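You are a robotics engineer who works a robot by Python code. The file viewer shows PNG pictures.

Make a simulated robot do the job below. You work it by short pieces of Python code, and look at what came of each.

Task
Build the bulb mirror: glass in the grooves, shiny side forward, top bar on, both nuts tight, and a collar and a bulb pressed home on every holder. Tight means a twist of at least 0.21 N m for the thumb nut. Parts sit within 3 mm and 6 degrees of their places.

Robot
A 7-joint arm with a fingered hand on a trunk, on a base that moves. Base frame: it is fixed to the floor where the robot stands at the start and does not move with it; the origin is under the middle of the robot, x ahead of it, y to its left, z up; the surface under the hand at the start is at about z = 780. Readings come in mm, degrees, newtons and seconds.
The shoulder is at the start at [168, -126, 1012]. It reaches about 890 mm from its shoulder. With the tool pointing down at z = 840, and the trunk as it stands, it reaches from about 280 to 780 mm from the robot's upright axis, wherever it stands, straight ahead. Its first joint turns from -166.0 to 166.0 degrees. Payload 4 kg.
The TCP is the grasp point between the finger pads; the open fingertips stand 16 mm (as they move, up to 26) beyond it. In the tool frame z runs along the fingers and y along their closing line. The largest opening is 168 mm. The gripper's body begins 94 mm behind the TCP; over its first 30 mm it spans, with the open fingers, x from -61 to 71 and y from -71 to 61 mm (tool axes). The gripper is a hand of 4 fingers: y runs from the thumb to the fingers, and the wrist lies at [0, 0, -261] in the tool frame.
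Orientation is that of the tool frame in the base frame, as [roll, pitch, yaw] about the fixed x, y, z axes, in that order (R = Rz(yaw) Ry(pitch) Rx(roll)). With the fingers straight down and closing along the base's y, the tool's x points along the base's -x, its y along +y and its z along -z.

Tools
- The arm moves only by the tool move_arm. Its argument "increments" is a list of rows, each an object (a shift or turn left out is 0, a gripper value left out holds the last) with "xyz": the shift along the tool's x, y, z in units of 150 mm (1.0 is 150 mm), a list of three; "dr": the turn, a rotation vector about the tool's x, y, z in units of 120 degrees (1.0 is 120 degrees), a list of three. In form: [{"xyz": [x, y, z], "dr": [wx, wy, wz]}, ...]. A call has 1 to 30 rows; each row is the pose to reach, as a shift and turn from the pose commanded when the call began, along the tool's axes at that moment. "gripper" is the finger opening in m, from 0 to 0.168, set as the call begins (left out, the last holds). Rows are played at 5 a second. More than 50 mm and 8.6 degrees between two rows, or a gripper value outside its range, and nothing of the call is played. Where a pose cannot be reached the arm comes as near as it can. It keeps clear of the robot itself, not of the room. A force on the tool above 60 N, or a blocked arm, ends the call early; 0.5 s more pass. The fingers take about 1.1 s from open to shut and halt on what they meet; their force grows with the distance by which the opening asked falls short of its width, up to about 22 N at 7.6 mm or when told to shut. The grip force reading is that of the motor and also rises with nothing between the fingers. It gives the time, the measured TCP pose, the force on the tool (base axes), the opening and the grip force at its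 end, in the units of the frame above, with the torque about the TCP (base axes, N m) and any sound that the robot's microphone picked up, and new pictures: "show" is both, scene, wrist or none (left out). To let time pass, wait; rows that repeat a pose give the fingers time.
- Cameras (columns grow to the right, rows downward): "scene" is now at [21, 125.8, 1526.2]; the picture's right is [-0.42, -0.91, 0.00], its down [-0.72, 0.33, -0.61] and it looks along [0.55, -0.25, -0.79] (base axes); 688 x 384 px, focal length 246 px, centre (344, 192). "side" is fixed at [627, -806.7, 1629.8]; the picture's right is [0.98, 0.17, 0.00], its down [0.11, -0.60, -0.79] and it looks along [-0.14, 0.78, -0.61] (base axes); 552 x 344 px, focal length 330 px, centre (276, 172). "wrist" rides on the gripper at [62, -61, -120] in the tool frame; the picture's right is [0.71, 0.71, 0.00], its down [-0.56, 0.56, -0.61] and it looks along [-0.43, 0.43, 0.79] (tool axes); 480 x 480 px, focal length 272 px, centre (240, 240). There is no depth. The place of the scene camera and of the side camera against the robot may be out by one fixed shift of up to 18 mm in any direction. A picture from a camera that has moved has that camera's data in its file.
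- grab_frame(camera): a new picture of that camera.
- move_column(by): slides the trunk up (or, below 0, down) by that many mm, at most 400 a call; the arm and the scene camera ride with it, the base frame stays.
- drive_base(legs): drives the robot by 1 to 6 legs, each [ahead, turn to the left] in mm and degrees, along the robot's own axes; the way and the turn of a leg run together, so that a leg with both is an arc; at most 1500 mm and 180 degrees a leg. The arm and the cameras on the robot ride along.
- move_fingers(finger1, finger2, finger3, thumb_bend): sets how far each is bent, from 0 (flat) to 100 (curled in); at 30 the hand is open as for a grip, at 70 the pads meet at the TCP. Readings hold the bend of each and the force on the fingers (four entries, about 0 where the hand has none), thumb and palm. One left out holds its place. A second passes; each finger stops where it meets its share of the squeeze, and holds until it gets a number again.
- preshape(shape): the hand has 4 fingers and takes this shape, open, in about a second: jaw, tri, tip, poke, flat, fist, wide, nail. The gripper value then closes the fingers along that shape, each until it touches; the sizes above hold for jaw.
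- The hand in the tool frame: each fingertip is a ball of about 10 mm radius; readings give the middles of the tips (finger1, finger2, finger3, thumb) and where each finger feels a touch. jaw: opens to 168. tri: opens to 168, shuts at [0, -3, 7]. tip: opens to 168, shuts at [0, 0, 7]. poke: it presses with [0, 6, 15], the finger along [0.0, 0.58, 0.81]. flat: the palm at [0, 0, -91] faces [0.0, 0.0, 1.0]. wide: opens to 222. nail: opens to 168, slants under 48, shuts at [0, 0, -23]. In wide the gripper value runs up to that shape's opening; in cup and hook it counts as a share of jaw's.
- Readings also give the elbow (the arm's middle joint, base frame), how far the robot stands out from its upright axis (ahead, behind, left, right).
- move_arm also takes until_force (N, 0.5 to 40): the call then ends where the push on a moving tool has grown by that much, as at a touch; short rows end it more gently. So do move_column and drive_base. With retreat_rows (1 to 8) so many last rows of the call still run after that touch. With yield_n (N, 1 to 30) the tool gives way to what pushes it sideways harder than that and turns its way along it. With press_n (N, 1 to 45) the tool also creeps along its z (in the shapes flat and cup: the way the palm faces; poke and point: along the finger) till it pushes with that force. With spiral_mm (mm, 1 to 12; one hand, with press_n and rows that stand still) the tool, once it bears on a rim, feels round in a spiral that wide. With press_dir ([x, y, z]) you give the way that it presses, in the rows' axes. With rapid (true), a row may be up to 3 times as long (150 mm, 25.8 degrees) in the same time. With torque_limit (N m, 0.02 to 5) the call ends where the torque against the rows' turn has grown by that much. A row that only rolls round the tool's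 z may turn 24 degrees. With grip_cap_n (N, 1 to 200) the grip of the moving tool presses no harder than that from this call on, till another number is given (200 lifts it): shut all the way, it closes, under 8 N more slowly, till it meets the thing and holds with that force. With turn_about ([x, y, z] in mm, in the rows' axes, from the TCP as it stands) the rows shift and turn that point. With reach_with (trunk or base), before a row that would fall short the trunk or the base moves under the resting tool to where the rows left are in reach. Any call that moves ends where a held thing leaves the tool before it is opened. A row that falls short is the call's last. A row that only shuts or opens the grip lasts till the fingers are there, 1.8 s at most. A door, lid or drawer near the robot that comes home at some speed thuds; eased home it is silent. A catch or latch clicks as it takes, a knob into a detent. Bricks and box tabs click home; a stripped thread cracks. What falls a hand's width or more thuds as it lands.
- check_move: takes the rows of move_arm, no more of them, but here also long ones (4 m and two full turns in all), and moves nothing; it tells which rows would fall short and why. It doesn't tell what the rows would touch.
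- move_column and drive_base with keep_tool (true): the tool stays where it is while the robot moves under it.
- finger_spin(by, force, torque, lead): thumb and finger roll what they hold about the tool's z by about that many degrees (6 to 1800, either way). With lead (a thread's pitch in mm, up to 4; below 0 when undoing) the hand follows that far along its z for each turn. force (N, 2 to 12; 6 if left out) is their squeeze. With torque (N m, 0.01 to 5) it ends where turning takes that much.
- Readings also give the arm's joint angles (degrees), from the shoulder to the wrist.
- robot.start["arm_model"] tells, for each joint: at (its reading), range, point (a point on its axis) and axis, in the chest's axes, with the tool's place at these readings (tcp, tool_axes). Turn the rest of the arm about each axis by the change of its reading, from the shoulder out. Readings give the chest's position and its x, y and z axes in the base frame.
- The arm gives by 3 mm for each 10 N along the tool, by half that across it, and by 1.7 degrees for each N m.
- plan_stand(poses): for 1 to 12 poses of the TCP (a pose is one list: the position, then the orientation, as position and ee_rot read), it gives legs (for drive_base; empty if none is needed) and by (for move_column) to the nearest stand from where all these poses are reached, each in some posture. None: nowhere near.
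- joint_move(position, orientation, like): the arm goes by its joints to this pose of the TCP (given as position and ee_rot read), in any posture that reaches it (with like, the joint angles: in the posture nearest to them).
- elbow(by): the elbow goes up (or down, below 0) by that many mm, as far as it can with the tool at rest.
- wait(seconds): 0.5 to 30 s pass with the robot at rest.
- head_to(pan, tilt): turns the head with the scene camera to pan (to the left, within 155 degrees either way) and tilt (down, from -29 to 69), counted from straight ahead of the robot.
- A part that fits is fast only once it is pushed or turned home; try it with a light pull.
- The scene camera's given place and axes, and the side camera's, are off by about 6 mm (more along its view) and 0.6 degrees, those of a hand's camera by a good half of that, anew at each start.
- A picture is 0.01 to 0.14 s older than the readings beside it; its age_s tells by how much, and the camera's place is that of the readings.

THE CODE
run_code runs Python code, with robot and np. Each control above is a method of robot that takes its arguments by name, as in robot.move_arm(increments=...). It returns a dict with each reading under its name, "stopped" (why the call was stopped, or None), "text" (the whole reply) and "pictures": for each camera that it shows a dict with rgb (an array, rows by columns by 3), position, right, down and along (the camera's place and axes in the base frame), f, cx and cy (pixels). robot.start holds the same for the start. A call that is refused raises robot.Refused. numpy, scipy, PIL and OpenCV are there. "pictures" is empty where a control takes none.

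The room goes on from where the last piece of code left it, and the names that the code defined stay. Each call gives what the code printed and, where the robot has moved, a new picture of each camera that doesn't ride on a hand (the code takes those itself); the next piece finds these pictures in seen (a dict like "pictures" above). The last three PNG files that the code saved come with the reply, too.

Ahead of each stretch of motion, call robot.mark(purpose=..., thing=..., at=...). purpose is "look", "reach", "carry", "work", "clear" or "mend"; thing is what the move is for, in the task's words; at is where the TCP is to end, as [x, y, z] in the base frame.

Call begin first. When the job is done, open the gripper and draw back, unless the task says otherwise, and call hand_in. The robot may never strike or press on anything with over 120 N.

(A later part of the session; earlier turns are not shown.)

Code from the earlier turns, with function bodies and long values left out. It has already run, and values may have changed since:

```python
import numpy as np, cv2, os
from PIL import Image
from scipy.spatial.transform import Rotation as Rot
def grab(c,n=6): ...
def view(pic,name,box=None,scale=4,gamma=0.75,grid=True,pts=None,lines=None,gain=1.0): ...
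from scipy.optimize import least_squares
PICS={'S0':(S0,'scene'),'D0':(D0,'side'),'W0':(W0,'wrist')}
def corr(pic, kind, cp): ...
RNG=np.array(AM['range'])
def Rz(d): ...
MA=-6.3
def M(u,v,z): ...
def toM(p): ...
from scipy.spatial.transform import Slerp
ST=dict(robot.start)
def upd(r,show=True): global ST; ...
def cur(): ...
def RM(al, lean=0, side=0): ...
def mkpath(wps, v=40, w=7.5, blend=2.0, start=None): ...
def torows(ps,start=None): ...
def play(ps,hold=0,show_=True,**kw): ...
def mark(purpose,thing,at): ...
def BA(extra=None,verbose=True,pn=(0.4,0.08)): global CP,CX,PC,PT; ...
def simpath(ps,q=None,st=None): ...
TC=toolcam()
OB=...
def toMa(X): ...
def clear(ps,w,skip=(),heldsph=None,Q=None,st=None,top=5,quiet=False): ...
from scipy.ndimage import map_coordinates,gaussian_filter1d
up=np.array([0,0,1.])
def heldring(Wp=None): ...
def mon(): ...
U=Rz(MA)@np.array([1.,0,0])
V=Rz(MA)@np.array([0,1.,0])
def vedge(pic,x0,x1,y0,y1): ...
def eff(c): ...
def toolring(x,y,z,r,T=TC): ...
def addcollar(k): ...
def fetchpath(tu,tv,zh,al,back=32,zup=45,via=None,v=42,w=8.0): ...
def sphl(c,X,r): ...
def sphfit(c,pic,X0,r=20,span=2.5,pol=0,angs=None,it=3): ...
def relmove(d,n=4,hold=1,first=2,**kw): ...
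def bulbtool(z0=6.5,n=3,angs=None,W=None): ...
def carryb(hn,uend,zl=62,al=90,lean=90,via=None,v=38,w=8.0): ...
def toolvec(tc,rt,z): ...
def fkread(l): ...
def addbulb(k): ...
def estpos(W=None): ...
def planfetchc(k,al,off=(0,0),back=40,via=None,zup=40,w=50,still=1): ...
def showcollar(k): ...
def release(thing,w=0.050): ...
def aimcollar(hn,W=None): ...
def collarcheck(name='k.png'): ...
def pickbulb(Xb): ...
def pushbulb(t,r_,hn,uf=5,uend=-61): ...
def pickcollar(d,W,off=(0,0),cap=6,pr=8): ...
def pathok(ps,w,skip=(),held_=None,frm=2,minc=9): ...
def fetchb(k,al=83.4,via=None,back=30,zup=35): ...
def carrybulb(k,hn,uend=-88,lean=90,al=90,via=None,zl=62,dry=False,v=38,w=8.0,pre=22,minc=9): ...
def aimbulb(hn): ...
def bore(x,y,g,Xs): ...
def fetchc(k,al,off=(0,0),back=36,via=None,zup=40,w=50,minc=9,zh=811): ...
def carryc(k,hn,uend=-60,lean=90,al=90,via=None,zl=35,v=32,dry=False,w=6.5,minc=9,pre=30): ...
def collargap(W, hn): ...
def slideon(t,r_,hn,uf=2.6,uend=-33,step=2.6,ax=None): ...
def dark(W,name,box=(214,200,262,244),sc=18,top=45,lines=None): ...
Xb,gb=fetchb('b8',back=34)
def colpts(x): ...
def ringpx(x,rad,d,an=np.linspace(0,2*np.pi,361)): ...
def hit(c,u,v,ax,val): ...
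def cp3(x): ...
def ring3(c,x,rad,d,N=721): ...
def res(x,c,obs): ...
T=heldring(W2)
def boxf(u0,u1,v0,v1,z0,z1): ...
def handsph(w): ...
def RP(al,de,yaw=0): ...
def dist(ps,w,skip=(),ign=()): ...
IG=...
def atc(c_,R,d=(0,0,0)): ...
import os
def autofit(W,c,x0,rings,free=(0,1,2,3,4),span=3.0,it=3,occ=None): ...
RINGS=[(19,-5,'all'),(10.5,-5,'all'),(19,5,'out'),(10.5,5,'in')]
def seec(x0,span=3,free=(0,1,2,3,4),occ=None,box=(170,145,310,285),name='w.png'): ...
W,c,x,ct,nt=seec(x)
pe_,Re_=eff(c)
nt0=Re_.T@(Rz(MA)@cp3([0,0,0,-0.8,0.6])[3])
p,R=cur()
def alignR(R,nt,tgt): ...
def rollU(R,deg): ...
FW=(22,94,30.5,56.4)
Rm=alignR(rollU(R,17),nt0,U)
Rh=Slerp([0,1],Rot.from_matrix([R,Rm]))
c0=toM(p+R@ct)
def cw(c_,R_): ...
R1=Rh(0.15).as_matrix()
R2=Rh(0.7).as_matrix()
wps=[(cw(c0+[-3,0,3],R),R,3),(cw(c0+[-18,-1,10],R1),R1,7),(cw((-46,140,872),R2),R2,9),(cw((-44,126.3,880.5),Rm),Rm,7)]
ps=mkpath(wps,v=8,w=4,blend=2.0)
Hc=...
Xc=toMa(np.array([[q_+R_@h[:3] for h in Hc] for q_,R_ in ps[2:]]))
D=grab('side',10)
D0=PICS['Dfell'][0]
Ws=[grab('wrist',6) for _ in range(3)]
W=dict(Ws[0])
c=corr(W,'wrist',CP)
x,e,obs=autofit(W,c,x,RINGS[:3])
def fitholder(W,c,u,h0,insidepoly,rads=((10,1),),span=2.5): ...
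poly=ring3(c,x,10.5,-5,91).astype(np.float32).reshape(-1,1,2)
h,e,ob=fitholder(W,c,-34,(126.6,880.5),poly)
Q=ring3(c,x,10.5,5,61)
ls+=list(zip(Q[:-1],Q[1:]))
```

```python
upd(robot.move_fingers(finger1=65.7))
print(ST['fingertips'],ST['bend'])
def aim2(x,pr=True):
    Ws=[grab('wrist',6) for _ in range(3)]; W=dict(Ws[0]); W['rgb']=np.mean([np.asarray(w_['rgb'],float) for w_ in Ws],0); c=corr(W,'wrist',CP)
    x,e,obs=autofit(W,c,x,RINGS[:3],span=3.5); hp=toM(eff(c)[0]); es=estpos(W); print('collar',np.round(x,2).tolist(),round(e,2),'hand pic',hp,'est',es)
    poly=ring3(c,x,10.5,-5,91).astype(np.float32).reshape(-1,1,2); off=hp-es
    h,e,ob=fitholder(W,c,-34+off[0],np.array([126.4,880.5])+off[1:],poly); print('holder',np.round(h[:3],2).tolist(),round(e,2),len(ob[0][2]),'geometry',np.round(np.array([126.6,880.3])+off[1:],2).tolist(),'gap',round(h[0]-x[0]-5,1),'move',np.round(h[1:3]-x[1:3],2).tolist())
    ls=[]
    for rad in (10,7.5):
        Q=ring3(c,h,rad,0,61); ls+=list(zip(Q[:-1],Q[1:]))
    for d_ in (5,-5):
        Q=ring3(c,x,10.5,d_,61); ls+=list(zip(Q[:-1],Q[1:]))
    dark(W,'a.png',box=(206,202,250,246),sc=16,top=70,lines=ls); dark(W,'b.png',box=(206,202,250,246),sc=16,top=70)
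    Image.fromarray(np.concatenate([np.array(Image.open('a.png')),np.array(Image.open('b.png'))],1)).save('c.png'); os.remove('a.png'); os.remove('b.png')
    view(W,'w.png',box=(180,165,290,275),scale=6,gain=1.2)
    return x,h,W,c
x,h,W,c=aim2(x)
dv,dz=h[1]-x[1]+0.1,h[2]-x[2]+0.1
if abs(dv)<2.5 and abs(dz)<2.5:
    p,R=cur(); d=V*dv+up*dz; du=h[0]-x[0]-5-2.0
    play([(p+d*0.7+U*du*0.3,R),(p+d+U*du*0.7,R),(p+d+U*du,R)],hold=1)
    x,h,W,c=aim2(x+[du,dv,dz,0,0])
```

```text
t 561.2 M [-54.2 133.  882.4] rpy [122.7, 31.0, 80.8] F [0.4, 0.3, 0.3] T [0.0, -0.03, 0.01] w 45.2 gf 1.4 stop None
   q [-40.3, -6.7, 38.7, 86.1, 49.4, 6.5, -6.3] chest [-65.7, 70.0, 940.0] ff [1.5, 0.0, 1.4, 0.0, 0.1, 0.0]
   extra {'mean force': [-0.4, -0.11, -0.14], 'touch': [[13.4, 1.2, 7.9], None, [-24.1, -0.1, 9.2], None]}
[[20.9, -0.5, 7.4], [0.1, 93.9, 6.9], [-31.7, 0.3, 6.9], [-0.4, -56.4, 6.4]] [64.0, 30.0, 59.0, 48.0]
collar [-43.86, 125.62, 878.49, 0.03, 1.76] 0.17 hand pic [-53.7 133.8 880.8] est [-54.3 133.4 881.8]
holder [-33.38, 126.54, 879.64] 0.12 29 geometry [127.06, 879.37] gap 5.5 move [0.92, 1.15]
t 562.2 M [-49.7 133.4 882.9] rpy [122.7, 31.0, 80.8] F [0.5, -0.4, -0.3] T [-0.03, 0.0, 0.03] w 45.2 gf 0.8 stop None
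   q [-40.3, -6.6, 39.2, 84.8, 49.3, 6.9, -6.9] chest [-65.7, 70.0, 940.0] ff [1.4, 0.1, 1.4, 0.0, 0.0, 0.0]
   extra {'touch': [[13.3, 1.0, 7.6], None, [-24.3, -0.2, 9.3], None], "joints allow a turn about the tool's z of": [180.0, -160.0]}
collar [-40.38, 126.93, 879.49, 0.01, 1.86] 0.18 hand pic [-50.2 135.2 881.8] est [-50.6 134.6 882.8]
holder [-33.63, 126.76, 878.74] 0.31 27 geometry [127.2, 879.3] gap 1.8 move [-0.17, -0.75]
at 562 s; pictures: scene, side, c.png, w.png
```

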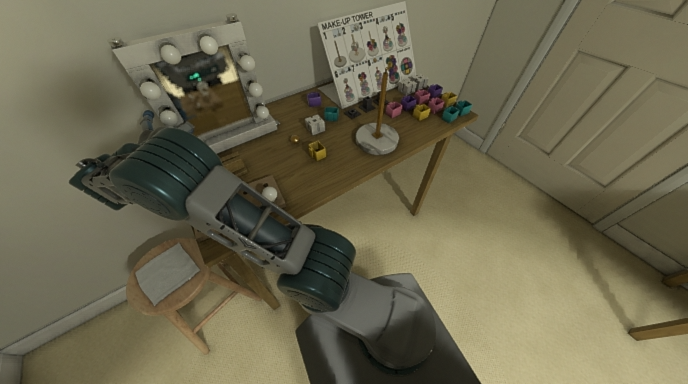

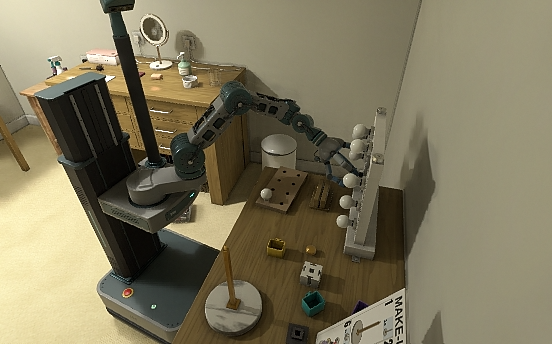

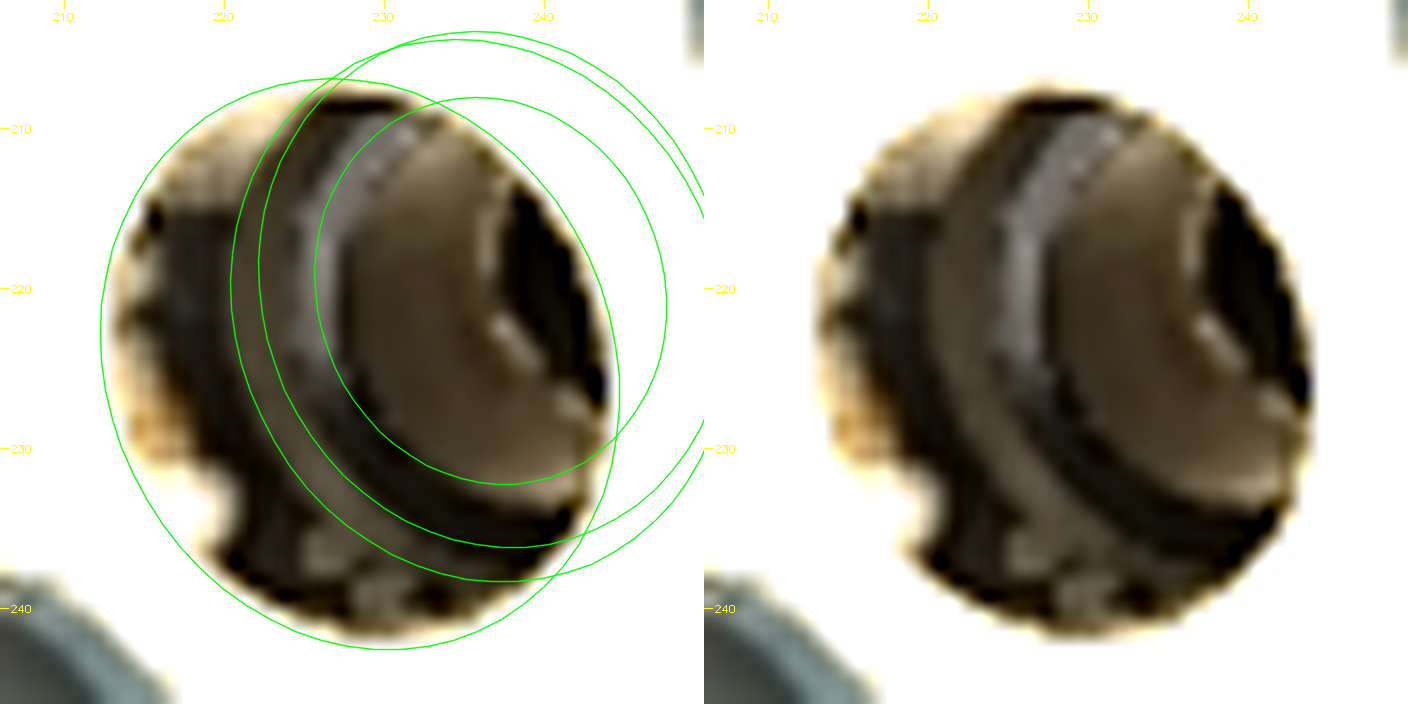

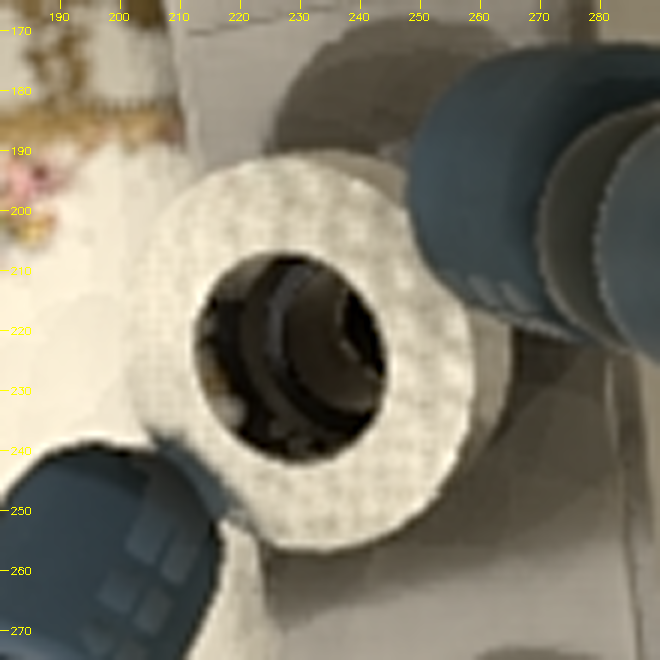

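```python
ob=[(10,0,[(224.0,216),(223.8,221),(224.7,226),(227.3,230.7),(231,234.7),(235,237),(226.3,211)]),(7.3,0,[(232,211.2),(228.6,216),(228.3,221),(229.6,226.5),(233.5,231.5),(238,233.5)])]
for u in (-34.5,-33.6,-32.7):
    s_=least_squares(lambda y:res([u,y[0],y[1],0,0],c,ob),[127,879.6]); print(u,np.round(s_.x,2).tolist(),np.round(s_.fun,1),'move',np.round(s_.x-x[1:3],2).tolist())
```

```text
-34.5 [128.35, 879.54] [-0.3 -0.1 -0.1  0.  -0.1 -0.2 -0.2 -0.2  0.   0.6  0.4  0.  -0.3] move [1.43, 0.06]
-33.6 [127.83, 879.67] [-0.4 -0.1 -0.1  0.  -0.1 -0.3 -0.3 -0.3  0.   0.6  0.5  0.  -0.3] move [0.91, 0.18]
-32.7 [127.32, 879.79] [-0.4 -0.1 -0.1  0.  -0.1 -0.3 -0.3 -0.3  0.1  0.6  0.5  0.  -0.3] move [0.39, 0.3]
at 562 s; pictures: none, as the robot has not moved
```

```python
g=np.asarray(W['rgb'],float).mean(2)
for y in (213,217,221,225,228,231,234): print(y+0.5,' '.join('%3d'%v for v in g[y,216:238]))
print('     ',' '.join('%3d'%v for v in range(216,238)))
print(np.round(g[228:242,236:241].T).astype(int))
```

```text
213.5  31  28  31  25  29  18  10  11  10   9  26  28  26  18  23  24  23  23  21  19  20  33
217.5  10   6   6   5  11  12  12  11  12  29  33  11  10  12  13  13  13  12  11  14  27   5
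221.5   6   9   6   6  13  14  14  13  16  26  24   4   8   9   9  10  11  11  10  10  13  14
225.5   8   2   4   3   3  13  14  13   8  13  14  13   3   9  10  10  10  11  11  10   9   9
228.5  27  17   4   2   2   3  13  14  14  11   4   5   4   4  10  10  11  11  12  12  13  14
231.5  64  64  39  28   9   1   1   4  14  18  19  13   2   3   3   3   4   7  13  15  18  20
234.5  96  83  75  58  30   4   3   5   2   4  13  17  15  15  11   3   2   3   2   2   2   2
      216 217 218 219 220 221 222 223 224 225 226 227 228 229 230 231 232 233 234 235 236 237
[[ 13  14  15  19  19   4   2   3   2   8   8  22  74 151]
 [ 14  14  16  20  22  10   2   3   2   4  11  52 130 176]
 [ 15  16  18  21  25  11   2   3   1   2  21  85 168 176]
 [ 16  18  20  23  32  15   1   2   0  14  72 134 162 162]
 [ 16  18  22  27  36  21   1   0  21  83 140 158 163 168]]
at 562 s; pictures: none, as the robot has not moved
```

```python
p,R=cur(); d=V*1.0+up*0.2
mark('work','collar',cw((-26.5,126.6,880),R))
play([(p+d,R),(p+d+U*1.2,R),(p+d+U*2.6,R),(p+d+U*4.2,R)],hold=1,until_force=1.8)
print(ST['fingertips'])
W=grab('wrist',12); c=corr(W,'wrist',CP); x1,e,obs=autofit(W,c,x+[4.2,1,0.2,0,0],RINGS[:3],span=4); pe_,Re_=eff(c); c0,a,b,n=cp3(x1)
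print(np.round(x1,2).tolist(),e,'in tool',np.round(Re_.T@(M(*c0)-pe_),2).tolist(),np.round(Re_.T@(Rz(MA)@n),3).tolist(),'est',estpos(W))
dark(W,'a.png',box=(206,202,250,246),sc=16,top=70); view(W,'w.png',box=(180,165,290,275),scale=6,gain=1.2)
```

```text
t 563.4 M [-44.7 136.1 883. ] rpy [122.6, 31.0, 80.8] F [0.6, 0.1, -0.6] T [0.03, -0.01, 0.01] w 45.2 gf 1.6 stop None
   q [-40.2, -6.4, 40.4, 82.8, 49.2, 7.4, -7.6] chest [-65.6, 70.0, 940.0] ff [1.5, 0.1, 1.5, 0.0, 0.0, 0.0]
   extra {'touch': [[13.4, 1.1, 7.6], None, [-23.7, -0.1, 8.5], None], "joints allow a turn about the tool's z of": [180.0, -160.0]}
[[20.9, -0.5, 7.4], [0.1, 93.9, 6.9], [-31.7, 0.3, 6.9], [-0.4, -56.4, 6.4]]
[-35.74, 127.7, 879.06, 0.26, 1.62] 0.18040200064450895 in tool [-5.42, 0.54, 11.81] [0.064, 0.544, 0.837] est [-45.6 136.  882.3]
at 563 s; pictures: scene, side, a.png, w.png
```

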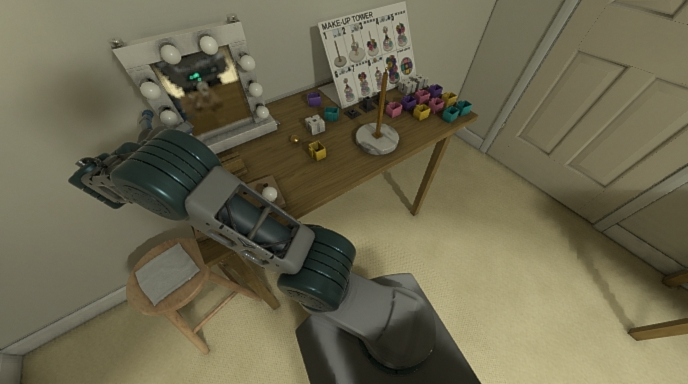

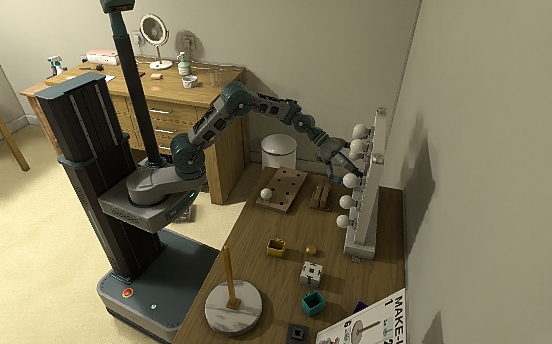

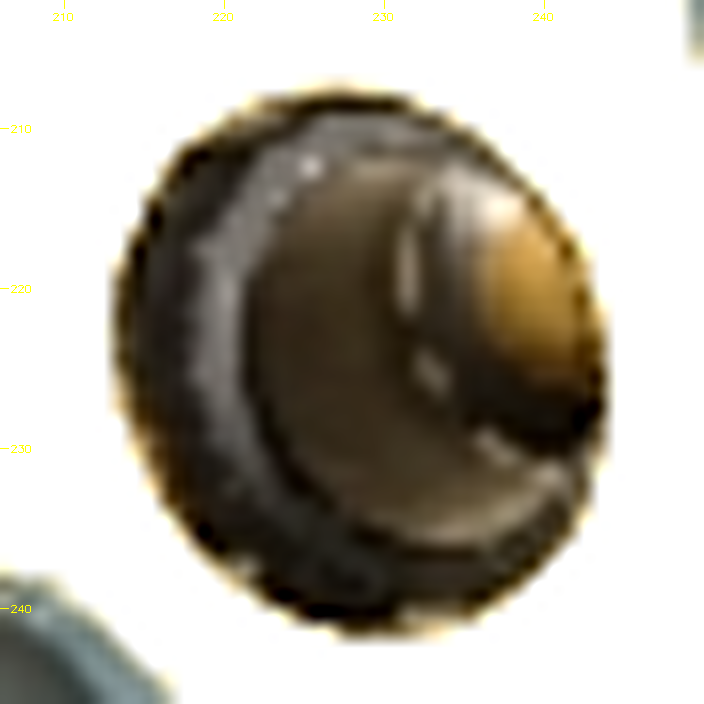

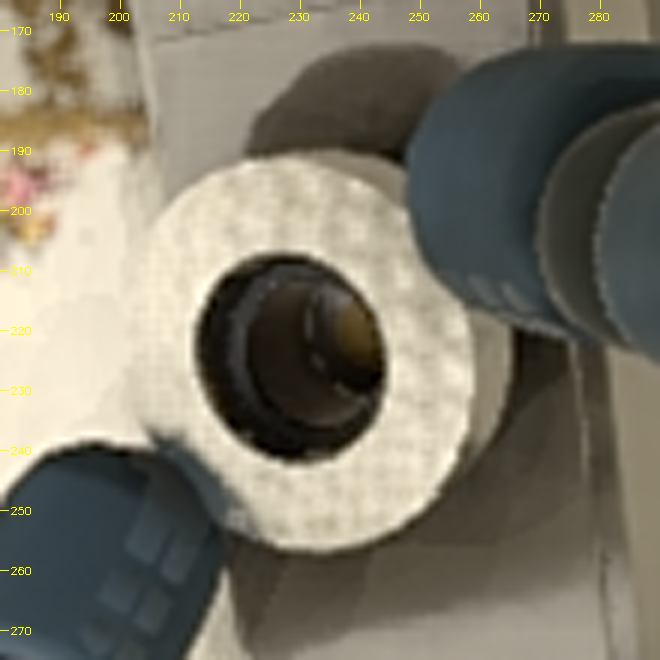

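```python
p,R=cur()
play([(p+U*s_+up*0.3-V*0.2,R) for s_ in (2.5,5,7,8.5)],hold=1,until_force=2.5)
print(ST['fingertips'])
W=grab('wrist',12); c=corr(W,'wrist',CP); x1,e,obs=autofit(W,c,x1+[estpos(W)[0]+45.6,0,0,0,0],RINGS[:3],span=4); pe_,Re_=eff(c); c0,a,b,n=cp3(x1)
print(np.round(x1,2).tolist(),e,'in tool',np.round(Re_.T@(M(*c0)-pe_),2).tolist(),np.round(Re_.T@(Rz(MA)@n),3).tolist(),'est',estpos(W))
view(W,'w.png',box=(180,165,290,275),scale=7,gain=1.4)
```

```text
t 565.0 M [-37.1 135.7 883.3] rpy [122.6, 31.0, 80.8] F [-1.0, 0.3, -0.6] T [0.0, -0.01, 0.02] w 44.8 gf 1.3 stop stopped in row 5: the force on the tool changed by as much as was asked; the commanded pose now lies on the row's line, as far along as the tool got
   q [-39.9, -6.2, 41.8, 80.0, 48.9, 8.0, -8.9] chest [-65.8, 70.0, 940.0] ff [1.9, 0.1, 1.1, 0.0, 0.1, 0.0]
   extra {'touch': [[16.3, 2.4, 12.1], None, [-24.2, 1.2, 9.0], None], "joints allow a turn about the tool's z of": [180.0, -160.0], 'stopped in row 5': "the force on the tool changed by as much as was asked; the commanded pose now lies on the row's line, as far along as the tool got"}
[[20.9, -0.5, 7.4], [0.1, 93.9, 6.9], [-31.8, -0.5, 7.5], [-0.4, -56.4, 6.4]]
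[-28.72, 128.07, 880.03, -0.18, 1.55] 0.18545727182749497 in tool [-5.76, 0.2, 11.58] [0.057, 0.54, 0.84] est [-37.9 136.3 883.1]
at 565 s; pictures: scene, side, w.png
```

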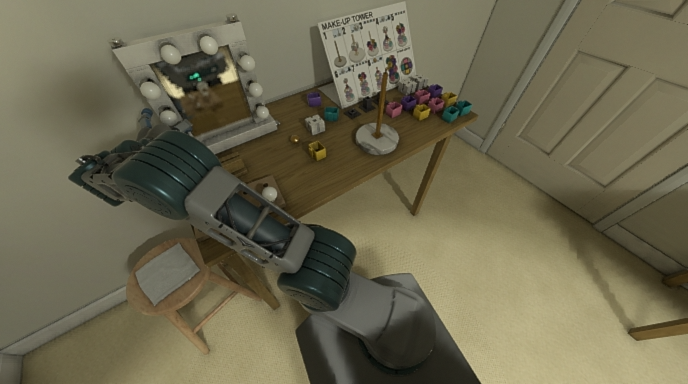

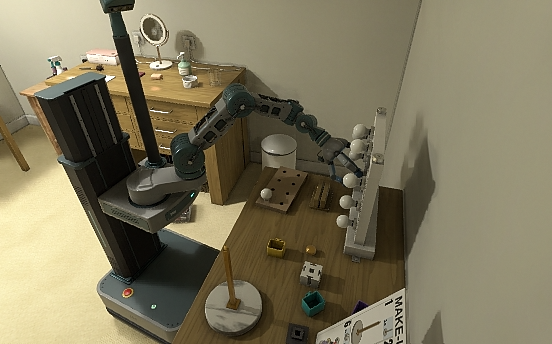

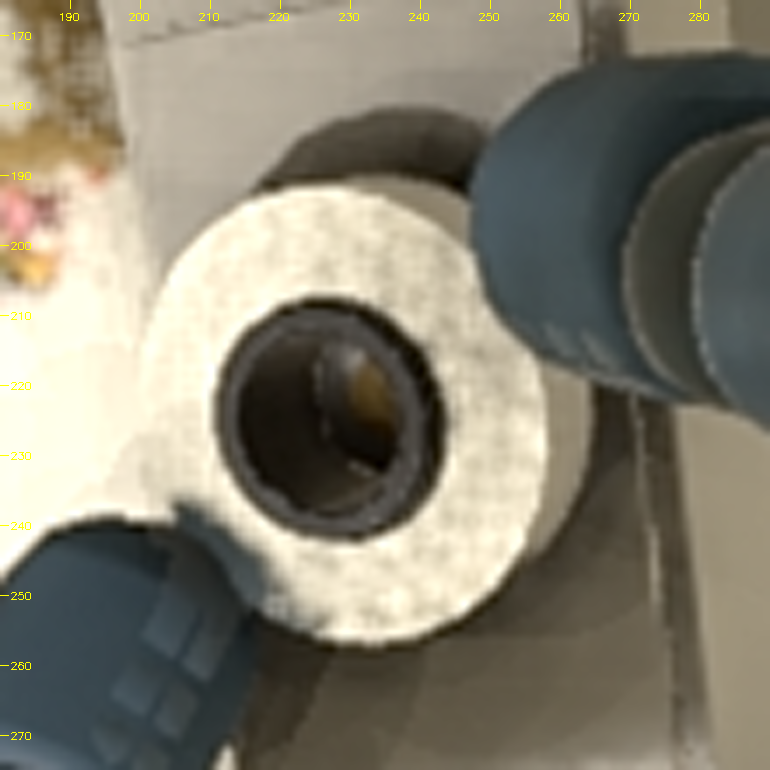

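```python
p,R=cur()
mark('work','collar',p-U*6)
upd(robot.move_fingers(finger1=61,finger3=57)); print(ST['fingertips'])
R2=Rot.from_rotvec(R@np.cross(nt0,[1,0,0])*np.radians(2.0)).as_matrix()@R
print('finger1 lead before/after',(R[:,0]@U)*42,(R2[:,0]@U)*42)
if abs(R2[:,0]@U)>abs(R[:,0]@U): R2=Rot.from_rotvec(-R@np.cross(nt0,[1,0,0])*np.radians(2.0)).as_matrix()@R; print((R2[:,0]@U)*42)
pc=p+R@ct; ps=mkpath([(pc-U*6-R@ct,R,5),(pc-U*13.5-R2@ct,R2,5)],blend=1.0)
d_=dist(ps,(28,94,37,56.4),ign=IG); print(d_[:4])
if d_[0][0]<3: raise RuntimeError('tight')
play(ps)
upd(robot.move_fingers(finger1=67,finger3=62.7)); print(ST['fingertips'])
W=grab('wrist',6); view(W,'w.png',box=(170,155,300,285),scale=6,gain=1.4); print(estpos(W))
```

```text
t 566.3 M [-36.7 135.9 883.1] rpy [122.6, 31.0, 80.8] F [0.2, 0.3, -0.8] T [-0.01, 0.01, 0.01] w 47.1 gf 0.0 stop None
   q [-39.9, -6.2, 41.9, 79.9, 48.9, 8.0, -8.8] chest [-65.7, 70.0, 940.0] ff [0.0, 0.0, 0.0, 0.0, 0.0, 0.1]
   extra {'mean force': [-0.17, 0.02, -0.29]}
[[26.1, -0.4, 7.6], [0.1, 93.9, 6.9], [-38.1, -0.5, 8.2], [-0.4, -56.4, 6.4]]
finger1 lead before/after 1.8213977829658907 0.3575077798160908
[(9.9, 'bulbL2', 'f3', 0), (11.2, 'postL', 'f2tip', 1), (11.4, 'rack', 'th', 1), (18.7, 'fbase', 'thtip', 0)]
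t 567.7 M [-53.  134.3 883.8] rpy [123.6, 31.1, 82.6] F [0.9, -0.6, -0.7] T [0.01, 0.0, 0.01] w 48.1 gf 0.1 stop None
   q [-39.6, -6.8, 37.9, 86.2, 47.6, 6.8, -7.8] chest [-65.7, 70.0, 940.0] ff [0.1, 0.0, 0.0, 0.0, 0.0, 0.0]
   extra {"joints allow a turn about the tool's z of": [180.0, -160.0]}
t 569.0 M [-53.  134.1 884. ] rpy [123.6, 31.1, 82.6] F [-0.6, 0.2, 0.0] T [0.0, -0.01, -0.01] w 45.9 gf 0.0 stop None
   q [-39.6, -6.8, 37.9, 86.2, 47.6, 6.9, -7.8] chest [-65.7, 70.0, 940.0] ff [0.1, 0.0, 0.1, 0.0, 0.0, 0.0]
   extra {'mean force': [-0.01, -0.14, 0.02]}
[[23.4, -0.1, 7.3], [0.1, 93.9, 6.9], [-32.2, 0.4, 8.2], [-0.4, -56.4, 6.4]]
[-52.2 134.6 883.5]
at 569 s; pictures: scene, side, w.png
```

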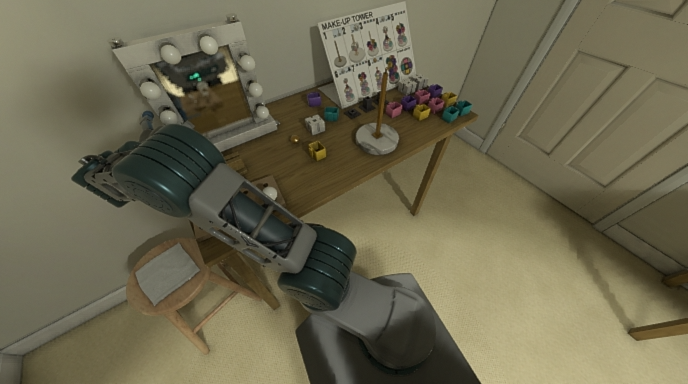

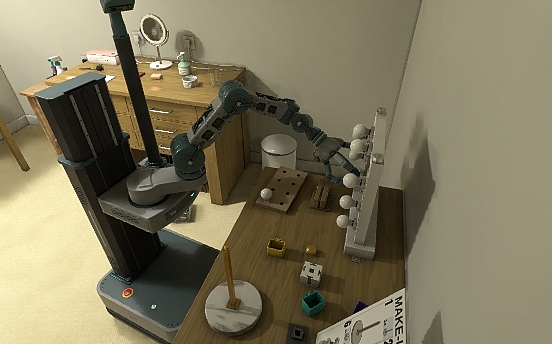

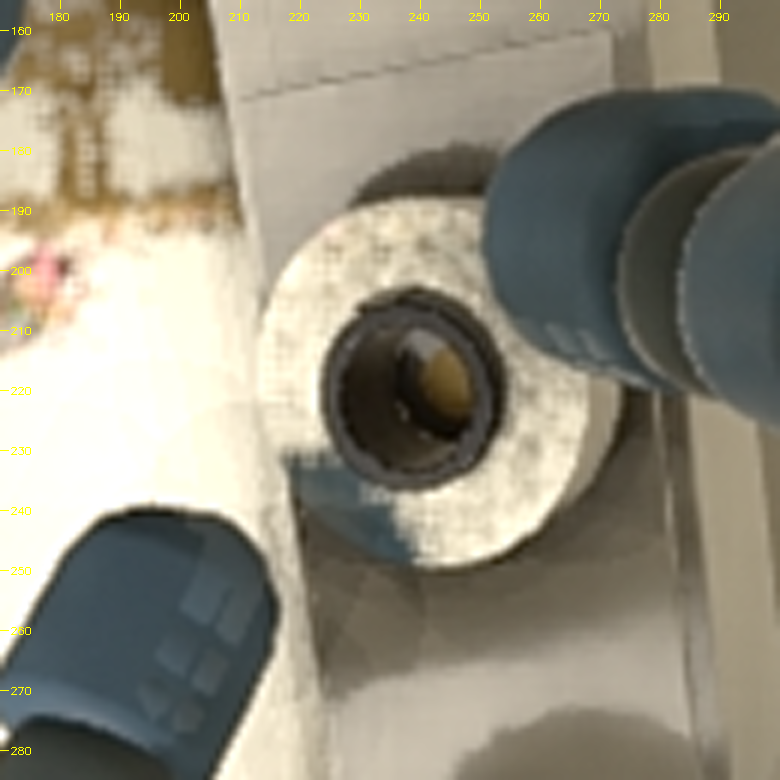

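```python
p,R=cur()
play([(p,R),(p+U*0.5,R),(p+U*2,R)],grip_cap_n=200); print(ST['fingertips'],ST['bend'])
tp=ST['fingertips']
if tp[0][0]-tp[2][0]>48: raise RuntimeError('fingers not in')
p,R=cur(); play([(p+U*s_,R) for s_ in (2.5,5,7.5,10,12)],until_force=3.5); print(ST['fingertips'])
W=grab('wrist',10); view(W,'w.png',box=(170,155,300,285),scale=6,gain=1.4); print(estpos(W))
```

```text
t 570.1 M [-49.1 134.3 884.1] rpy [123.6, 31.1, 82.6] F [0.0, -0.5, 0.1] T [0.0, 0.01, 0.0] w 43.5 gf 0.2 stop None
   q [-39.5, -6.8, 38.3, 85.4, 47.5, 7.0, -8.1] chest [-65.7, 70.0, 940.0] ff [0.1, 0.0, 0.0, 0.1, 0.0, 0.1]
   extra {"joints allow a turn about the tool's z of": [180.0, -160.0]}
[[16.1, -0.1, 7.2], [0.1, 93.9, 6.9], [-27.0, -0.7, 7.5], [-0.4, -56.4, 6.4]] [67.0, 30.0, 62.0, 48.0]
t 571.6 M [-43.4 135.7 884. ] rpy [123.6, 31.1, 82.6] F [-2.1, -0.7, -0.3] T [-0.01, 0.0, -0.05] w 43.3 gf 1.2 stop stopped in row 5: the force on the tool changed by as much as was asked; the commanded pose now lies on the row's line, as far along as the tool got
   q [-39.4, -6.6, 39.6, 83.2, 47.4, 7.6, -8.9] chest [-66.0, 70.0, 940.0] ff [1.5, 0.1, 0.8, 0.0, 0.1, 0.0]
   extra {'touch': [[14.1, 3.8, 13.3], None, [-23.6, 4.3, 14.3], None], "joints allow a turn about the tool's z of": [180.0, -160.0], 'stopped in row 5': "the force on the tool changed by as much as was asked; the commanded pose now lies on the row's line, as far along as the tool got"}
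[[16.1, -0.1, 7.2], [0.1, 93.9, 6.9], [-25.7, 0.2, 6.8], [-0.4, -56.4, 6.4]]
[-43.6 136.4 883.5]
at 572 s; pictures: scene, side, w.png
```

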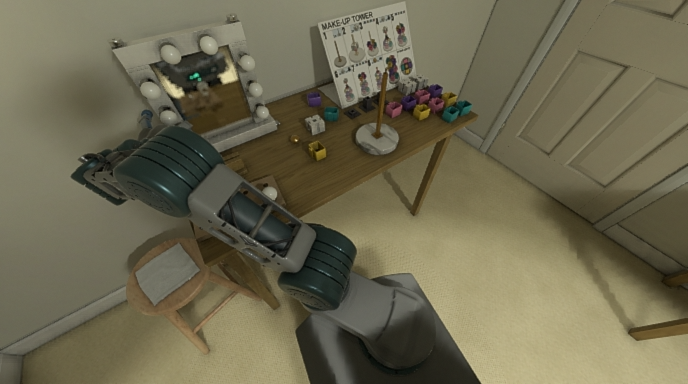

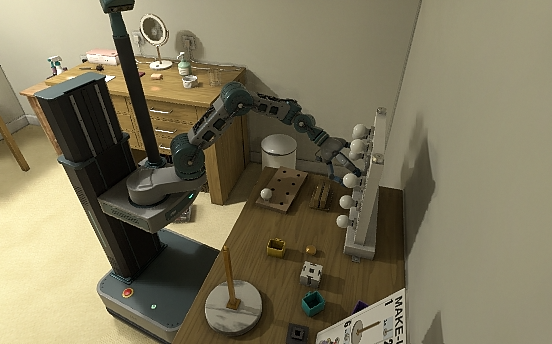

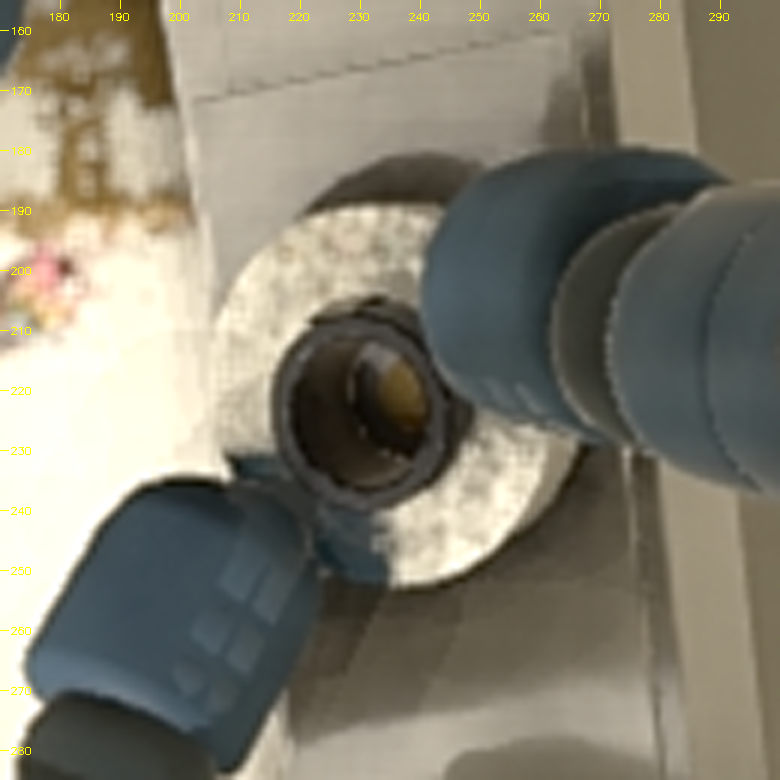

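```python
c=corr(W,'wrist',CP); p,R=cur(); es=estpos(W)
print('touch u',[round(float(es[0]+(R@np.array(t_))@U),1) for t_ in ST['touch'] if t_])
occ=lambda q:(q[0]>238 and q[1]<232 and not (q[0]<246 and q[1]<195)) or (q[0]<226 and q[1]>232)
x1,e,obs=autofit(W,c,[-24.5,127.5,879,0,0],[(19,-5,'all'),(19,5,'out')],free=(0,1,2),span=3,occ=occ); print(np.round(x1,2).tolist(),e,'hand pic',toM(eff(c)[0]))
hp=[(215.7,223),(218,214.5),(224,209.3),(229.5,208),(244.3,225),(241.5,234),(232,239.6),(222,236.5),(217,230)]
for u in (-35,-34,-33):
    s_=least_squares(lambda y:res([u,y[0],y[1],0,0],c,[(10,0,hp)]),[127,879.6]); 
    for uc in (-26,-24.5,-23):
        x2,e,_=autofit(W,c,[uc,x1[1]-0.57*(uc-x1[0]),x1[2],0,0],[(19,-5,'all'),(19,5,'out')],free=(1,2),span=2,occ=occ,it=2); print('tip u',u,'collar face',uc-5,'collar - holder v,z',np.round(x2[1:3]-s_.x,2).tolist(),round(e,2))
    break
ls=[]
for rad,d in ((19,-5),(19,5),(10.5,-5)):
    Q=ring3(c,x1,rad,d,61); ls+=list(zip(Q[:-1],Q[1:]))
Q=ring3(c,[-35,s_.x[0],s_.x[1],0,0],10,0,61); ls+=list(zip(Q[:-1],Q[1:]))
view(W,'w.png',box=(195,175,285,265),scale=9,gain=1.4,lines=ls)
```

```text
touch u [-30.3, -29.8]
[-26.19, 128.42, 880.29, 0.0, 0.0] 0.17357013758219703 hand pic [-43.2 137.1 883.4]
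tip u -35 collar face -31 collar - holder v,z [-0.29, -0.86] 0.18
tip u -35 collar face -29.5 collar - holder v,z [-0.84, -0.77] 0.42
tip u -35 collar face -28 collar - holder v,z [-1.35, -0.77] 0.55
at 572 s; pictures: w.png
```

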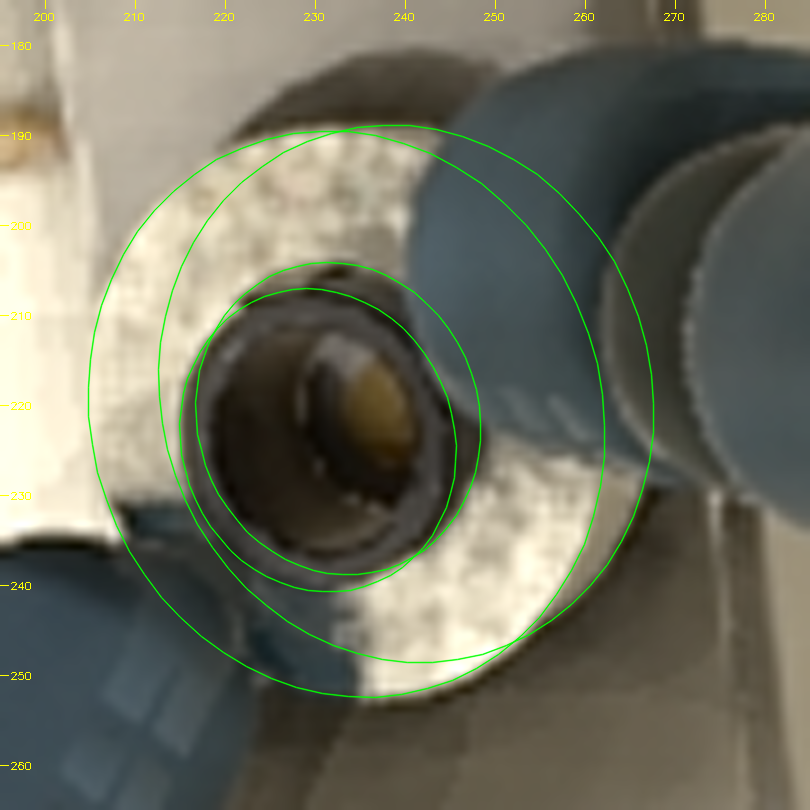

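```python
addcollar('L3'); OB['rack']=boxf(-175,-131.5,4,131.5,780,829)
print(RNG)
sb=toM(PT['b5'])+[0.8,1.0,0]; print(sb)
for lean in (76,78,80):
  for al in (96,99,102,105):
    Ri=RM(al,lean); s_t=Ri.T@U; out=[]
    for ut,w in ((-60,36),(-44,36),(-24,36),(-24,50),(-44,50)):
        pe=M(ut,126.8,880)-Ri@(np.array([0,0,6.])+38*s_t); r=clear([(pe,Ri)],w,skip=('hL3','colL3','b5'),quiet=True)[0]; out.append((r[0],r[1][:6]))
    print(lean,al,out)
LE=78; AL=100
Ri=RM(AL,LE); s_t=Ri.T@U; Rp=RM(AL,LE-90); print(s_t,Rp.T@np.array([0,0,-1.]))
p,R=cur(); FW=(16,94,26,56.4); Rh=Slerp([0,1],Rot.from_matrix([R,Rp]))
ps1=mkpath([(p-U*12+up*1,R,10),(M(-88,168,897),Rh(0.08).as_matrix(),22)],blend=2.0)
print(len(ps1),dist(ps1[1:],FW,ign=set())[:5])
for r2 in (94,75,56,37): print(r2,dist([ps1[-1]],(37,r2,37,56.4))[:3])
pg=M(sb[0],sb[1],825.2)-Rp[:,2]*6
ps2=mkpath([(M(-190,120,935),Rh(0.5).as_matrix(),42,8),(pg-Rp[:,2]*68,Rp,42,8),(pg-Rp[:,2]*33,Rp,20)],blend=2.0,start=ps1[-1])
Q=simpath(ps1+ps2); print(len(ps2),Q[-1].round(),Q[:,7].max(),Q[:,5].max()); clear(ps2,54,Q=Q[len(ps1):],top=6); print(dist(ps2[:4],FW)[:3])
clear([(pg,Rp)],54,skip=('b5',))
allp=ps1+ps2+[(pg,Rp)]; print(robot.check_move(increments=torows(allp[-30:]))['text'])
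```

```text
[[-164.  164.]
 [-135.  135.]
 [ -84.  118.]
 [   2.  147.]
 [ -84.   84.]
 [-115.  115.]
 [-172.  172.]]
[-343.6   -6.5  824.7]
76 96 [(13.4, 'rack'), (13.4, 'rack'), (15.1, 'rack'), (12.1, 'rack'), (11.0, 'rack')]
76 99 [(15.9, 'rack'), (15.9, 'rack'), (17.6, 'rack'), (14.8, 'rack'), (13.7, 'rack')]
76 102 [(17.5, 'rack'), (18.4, 'rack'), (15.5, 'bulbL2'), (13.9, 'bulbL2'), (16.4, 'rack')]
76 105 [(15.1, 'rack'), (15.6, 'rack'), (13.3, 'bulbL2'), (11.4, 'bulbL2'), (15.5, 'rack')]
78 96 [(11.3, 'rack'), (11.3, 'rack'), (13.4, 'rack'), (10.4, 'rack'), (8.9, 'rack')]
78 99 [(13.8, 'rack'), (13.8, 'rack'), (15.9, 'rack'), (13.1, 'rack'), (11.5, 'rack')]
78 102 [(16.4, 'rack'), (16.4, 'rack'), (16.7, 'bulbL2'), (15.2, 'bulbL2'), (14.3, 'rack')]
78 105 [(14.1, 'rack'), (14.7, 'rack'), (14.6, 'bulbL2'), (12.7, 'bulbL2'), (15.2, 'rack')]
80 96 [(9.3, 'rack'), (9.3, 'rack'), (12.0, 'rack'), (8.8, 'rack'), (6.8, 'rack')]
80 99 [(11.8, 'rack'), (11.8, 'rack'), (14.4, 'rack'), (11.5, 'rack'), (9.4, 'rack')]
80 102 [(14.4, 'rack'), (14.4, 'rack'), (17.0, 'rack'), (14.2, 'rack'), (12.2, 'rack')]
80 105 [(13.3, 'rack'), (13.9, 'rack'), (15.3, 'rack'), (14.2, 'bulbL2'), (14.7, 'rack')]
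[0.1 0.2 1. ] [0.1 0.2 1. ]
6 [(5.8, 'colL3', 'f1tip', 0), (6.6, 'hL3', 'f3tip', 0), (12.1, 'bulbL2', 'f3', 0), (13.3, 'postL', 'f2tip', 0), (13.6, 'rack', 'th', 0)]
94 [(20.3, 'bulbL2', 'f3', 0), (22.3, 'rack', 'thtip', 0), (36.7, 'postL', 'f2tip', 0)]
75 [(20.3, 'bulbL2', 'f3', 0), (22.3, 'rack', 'thtip', 0), (33.3, 'postL', 'f2tip', 0)]
56 [(20.3, 'bulbL2', 'f3', 0), (22.3, 'rack', 'thtip', 0), (34.2, 'postL', 'f2tip', 0)]
37 [(20.3, 'bulbL2', 'f3', 0), (22.3, 'rack', 'thtip', 0), (39.1, 'postL', 'f2tip', 0)]
14 [-65.  53.  37.  65.  83.  90. -46.   0.] 0.09994331314896893 90.84682773649943
clear [(18.3, 'b5', 'tip', 13), (20.5, 'bulbL2', 'finger', 2), (38.3, 'rack', 'tip', 0), (41.5, 'postL', 'tip', 0), (42.7, 'tray', 'tip', 13), (44.1, 'colL2', 'tip', 0)]
[(-14.7, 'bulbL2', 'f2tip', 3), (15.7, 'colL2', 'f2tip', 2), (18.7, 'hL2', 'f2tip', 2)]
clear [(10.4, 'tray', 'tip', 0), (26.7, 'table', 'tip', 0), (107.8, 'rack', 'finger', 0), (114.9, 'rackpl', 'finger', 0), (139.7, 'yhook', 'finger', 0)]
every row is in reach
fingertips at the last pose, as now bent (base frame): [[452.0, 86.0, 823.0], [511.0, 12.0, 809.0], [426.0, 54.0, 828.0], [401.0, 110.0, 836.0]]
at 572 s; pictures: scene, side
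```

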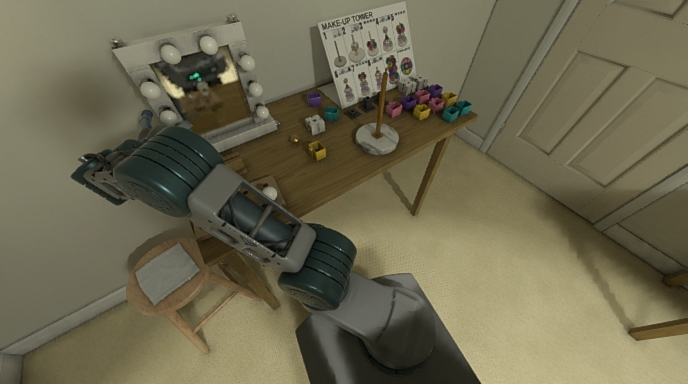

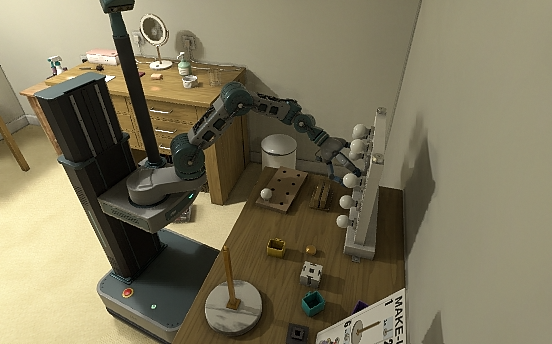

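```python
print(Q.round()[::2,:7])
LE=79; AL=102; Ri=RM(AL,LE); s_t=Ri.T@U
for th in (0,-15):
  Rp=Rz(th)@RM(AL,LE-90); Rh=Slerp([0,1],Rot.from_matrix([R,Rp])); pg=M(sb[0],sb[1],825.2)-Rp[:,2]*6
  ps1=mkpath([(p-U*12+up*1,R,10),(M(-95,168,899),Rh(0.05).as_matrix(),22)],blend=2.0)
  for via in ([(M(-165,150,915),Rh(0.15).as_matrix(),35,8),(M(-265,40,915),Rh(0.5).as_matrix(),42,8)],[(M(-165,150,915),Rh(0.15).as_matrix(),35,8),(M(-300,10,905),Rh(0.55).as_matrix(),42,8)]):
    ps2=mkpath(via+[(pg-Rp[:,2]*62,Rp,42,8),(pg-Rp[:,2]*33,Rp,20)],blend=2.0,start=ps1[-1])
    Q=simpath(ps1+ps2); print(th,len(ps2),Q[-1].round(),Q[:,7].max().round(1),'J5',Q[:,4].max().round(),'J4',Q[:,3].max().round()); clear(ps2,54,Q=Q[len(ps1):],top=4); print('   open f2',dist(ps2[:7],FW)[:2])
```

```text
[[-40.  -7.  39.  84.  48.   8.  -9.]
 [-41.  -7.  37.  85.  49.  10.  -8.]
 [-44.  -7.  37.  81.  52.  18.  -8.]
 [-44.  -7.  36.  80.  53.  22.  -8.]
 [-45.  -5.  33.  75.  57.  38. -11.]
 [-46.  -2.  33.  64.  68.  56. -20.]
 [-44.   2.  32.  60.  80.  70. -30.]
 [-48.  18.  29.  66.  81.  81. -35.]
 [-47.  28.  27.  73.  83.  90. -40.]
 [-62.  50.  35.  67.  83.  90. -46.]]
0 15 [-32.  21.   8. 105.  -1.  79.  36.   0.] 0.1 J5 54.0 J4 106.0
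clear [(18.3, 'b5', 'tip', 14), (27.9, 'bulbL2', 'tip', 0), (37.7, 'rack', 'tip', 0), (43.2, 'tray', 'tip', 14)]
   open f2 [(20.6, 'bulbL2', 'f2tip', 3), (21.6, 'rack', 'thtip', 0)]
0 15 [-31.  19.   7. 105.  -2.  79.  36.   0.] 0.1 J5 54.0 J4 114.0
clear [(18.3, 'b5', 'tip', 14), (28.1, 'bulbL2', 'tip', 0), (37.8, 'rack', 'tip', 0), (43.2, 'tray', 'tip', 14)]
   open f2 [(21.0, 'bulbL2', 'f2tip', 2), (21.7, 'rack', 'thtip', 0)]
-15 16 [-33.  26.   7. 105. -11.  78.  55.   0.] 0.1 J5 55.0 J4 105.0
clear [(18.2, 'b5', 'tip', 15), (28.5, 'bulbL2', 'tip', 0), (37.8, 'rack', 'tip', 0), (43.2, 'tray', 'tip', 15)]
   open f2 [(18.9, 'bulbL2', 'f2tip', 2), (21.6, 'rack', 'thtip', 0)]
-15 16 [-32.  25.   7. 105. -11.  78.  56.   0.] 0.1 J5 55.0 J4 112.0
clear [(18.2, 'b5', 'tip', 15), (28.5, 'bulbL2', 'tip', 0), (37.8, 'rack', 'tip', 0), (43.2, 'tray', 'tip', 15)]
   open f2 [(18.8, 'bulbL2', 'f2tip', 2), (21.6, 'rack', 'thtip', 0)]
at 572 s; pictures: none, as the robot has not moved
```

```python
Rp=RM(AL,LE-90); Rh=Slerp([0,1],Rot.from_matrix([R,Rp])); pg=M(sb[0],sb[1],825.2)-Rp[:,2]*6
ps1=mkpath([(p-U*12+up*1,R,10),(M(-95,168,899),Rh(0.05).as_matrix(),22)],blend=2.0)
d_=dist(ps1[1:],FW); print(d_[:4]); assert d_[0][0]>4
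# dry carry
def bulbcarry(p0,R0,X,ut=-46,dz=0):
    pe=M(ut,126.8,880+dz)-Ri@(X+38*s_t)
    wps=[(p0+[0,0,18],R0,9),(p0+[0,0,55],R0,25),(M(-235,55,905),RM(AL,28),38,8),(pe-U*42+up*22-V*6,RM(AL,LE-9),38,8),(pe-U*14+up*3,Ri,22,6),(pe,Ri,10)]
    return mkpath(wps,blend=2.0,start=(p0,R0))
def heldb(X): return [np.r_[X,20],np.r_[X+20*s_t,10],np.r_[X+32*s_t,8]]
ps2=mkpath([(M(-165,150,915),Rh(0.15).as_matrix(),35,8),(M(-265,40,915),Rh(0.5).as_matrix(),42,8),(pg-Rp[:,2]*62,Rp,42,8),(pg-Rp[:,2]*33,Rp,20)],blend=2.0,start=ps1[-1])
X=np.array([0,0,6.]); ps3=bulbcarry(pg,Rp,X); Q=simpath(ps1+ps2+ps3)[-len(ps3):]; print(len(ps3),Q[-1].round(),Q[:,7].max().round(1),Q[:,4].max().round(),Q[:,3].max().round())
r3=clear(ps3[3:],36,Q=Q[3:],skip=('b5','hL3','colL3'),heldsph=heldb(X),top=6); assert r3[0][0]>9
mark('clear','collar',ps1[-1][0]); play(ps1); assert not ST['stopped']
ps2=mkpath([(M(-165,150,915),Rh(0.15).as_matrix(),35,8),(M(-265,40,915),Rh(0.5).as_matrix(),42,8),(pg-Rp[:,2]*62,Rp,42,8),(pg-Rp[:,2]*33,Rp,20)],blend=2.0)
pathok(ps2,54,frm=0); assert dist(ps2[:7],FW)[0][0]>9
mark('reach','bulb',pg); play(ps2,hold=1,gripper=0.054); print(ST['fingertips'])
W=grab('wrist',4); T=heldring(W); e_=estpos(W); g=cur()[1].T@(M(sb[0],sb[1],825.2)-M(*e_))
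Xb,e=sphfit(T,T,g,r=20.1,pol=-1,span=4); print('bulb in tool',Xb,round(e,2),'by geometry',g,'est',e_)
view(W,'w.png',box=(140,110,340,310),scale=3.5,gain=1.2,lines=sphl(TC,Xb,20.1))
```

```text
[(6.9, 'colL3', 'f1tip', 0), (7.4, 'hL3', 'f3tip', 0), (12.5, 'bulbL2', 'f3', 0), (13.6, 'postL', 'f2tip', 0)]
19 [-54.  22.  30. 120.  30. -43.  59.   0.] 0.1 30.0 128.0
clear [(15.4, 'rack', 'finger', 15), (25.5, 'postL', 'held', 15), (26.9, 'tray', 'held', 0), (28.4, 'bulbL2', 'finger', 15), (42.4, 'rackpl', 'finger', 15), (43.2, 'table', 'held', 0)]
t 572.4 M [-45.3 134.7 884. ] rpy [123.6, 31.1, 82.6] F [0.6, 0.1, 1.2] T [-0.01, 0.0, 0.02] w 43.2 gf 0.1 stop stopped in row 3: the held thing left the tool; the commanded pose is now the measured one
   q [-39.3, -6.7, 39.3, 83.8, 47.4, 7.4, -8.7] chest [-65.9, 70.0, 940.0] ff [0.1, 0.0, 0.0, 0.0, 0.0, 0.0]
   extra {"joints allow a turn about the tool's z of": [180.0, -160.0], 'stopped in row 3': 'the held thing left the tool; the commanded pose is now the measured one'}
Traceback (most recent call last):
  File "code235", line 13, in <module>
    mark('clear','collar',ps1[-1][0]); play(ps1); assert not ST['stopped']
                                                         ^^^^^^^^^^^^^^^^^
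AssertionError
at 573 s; pictures: scene, side
```

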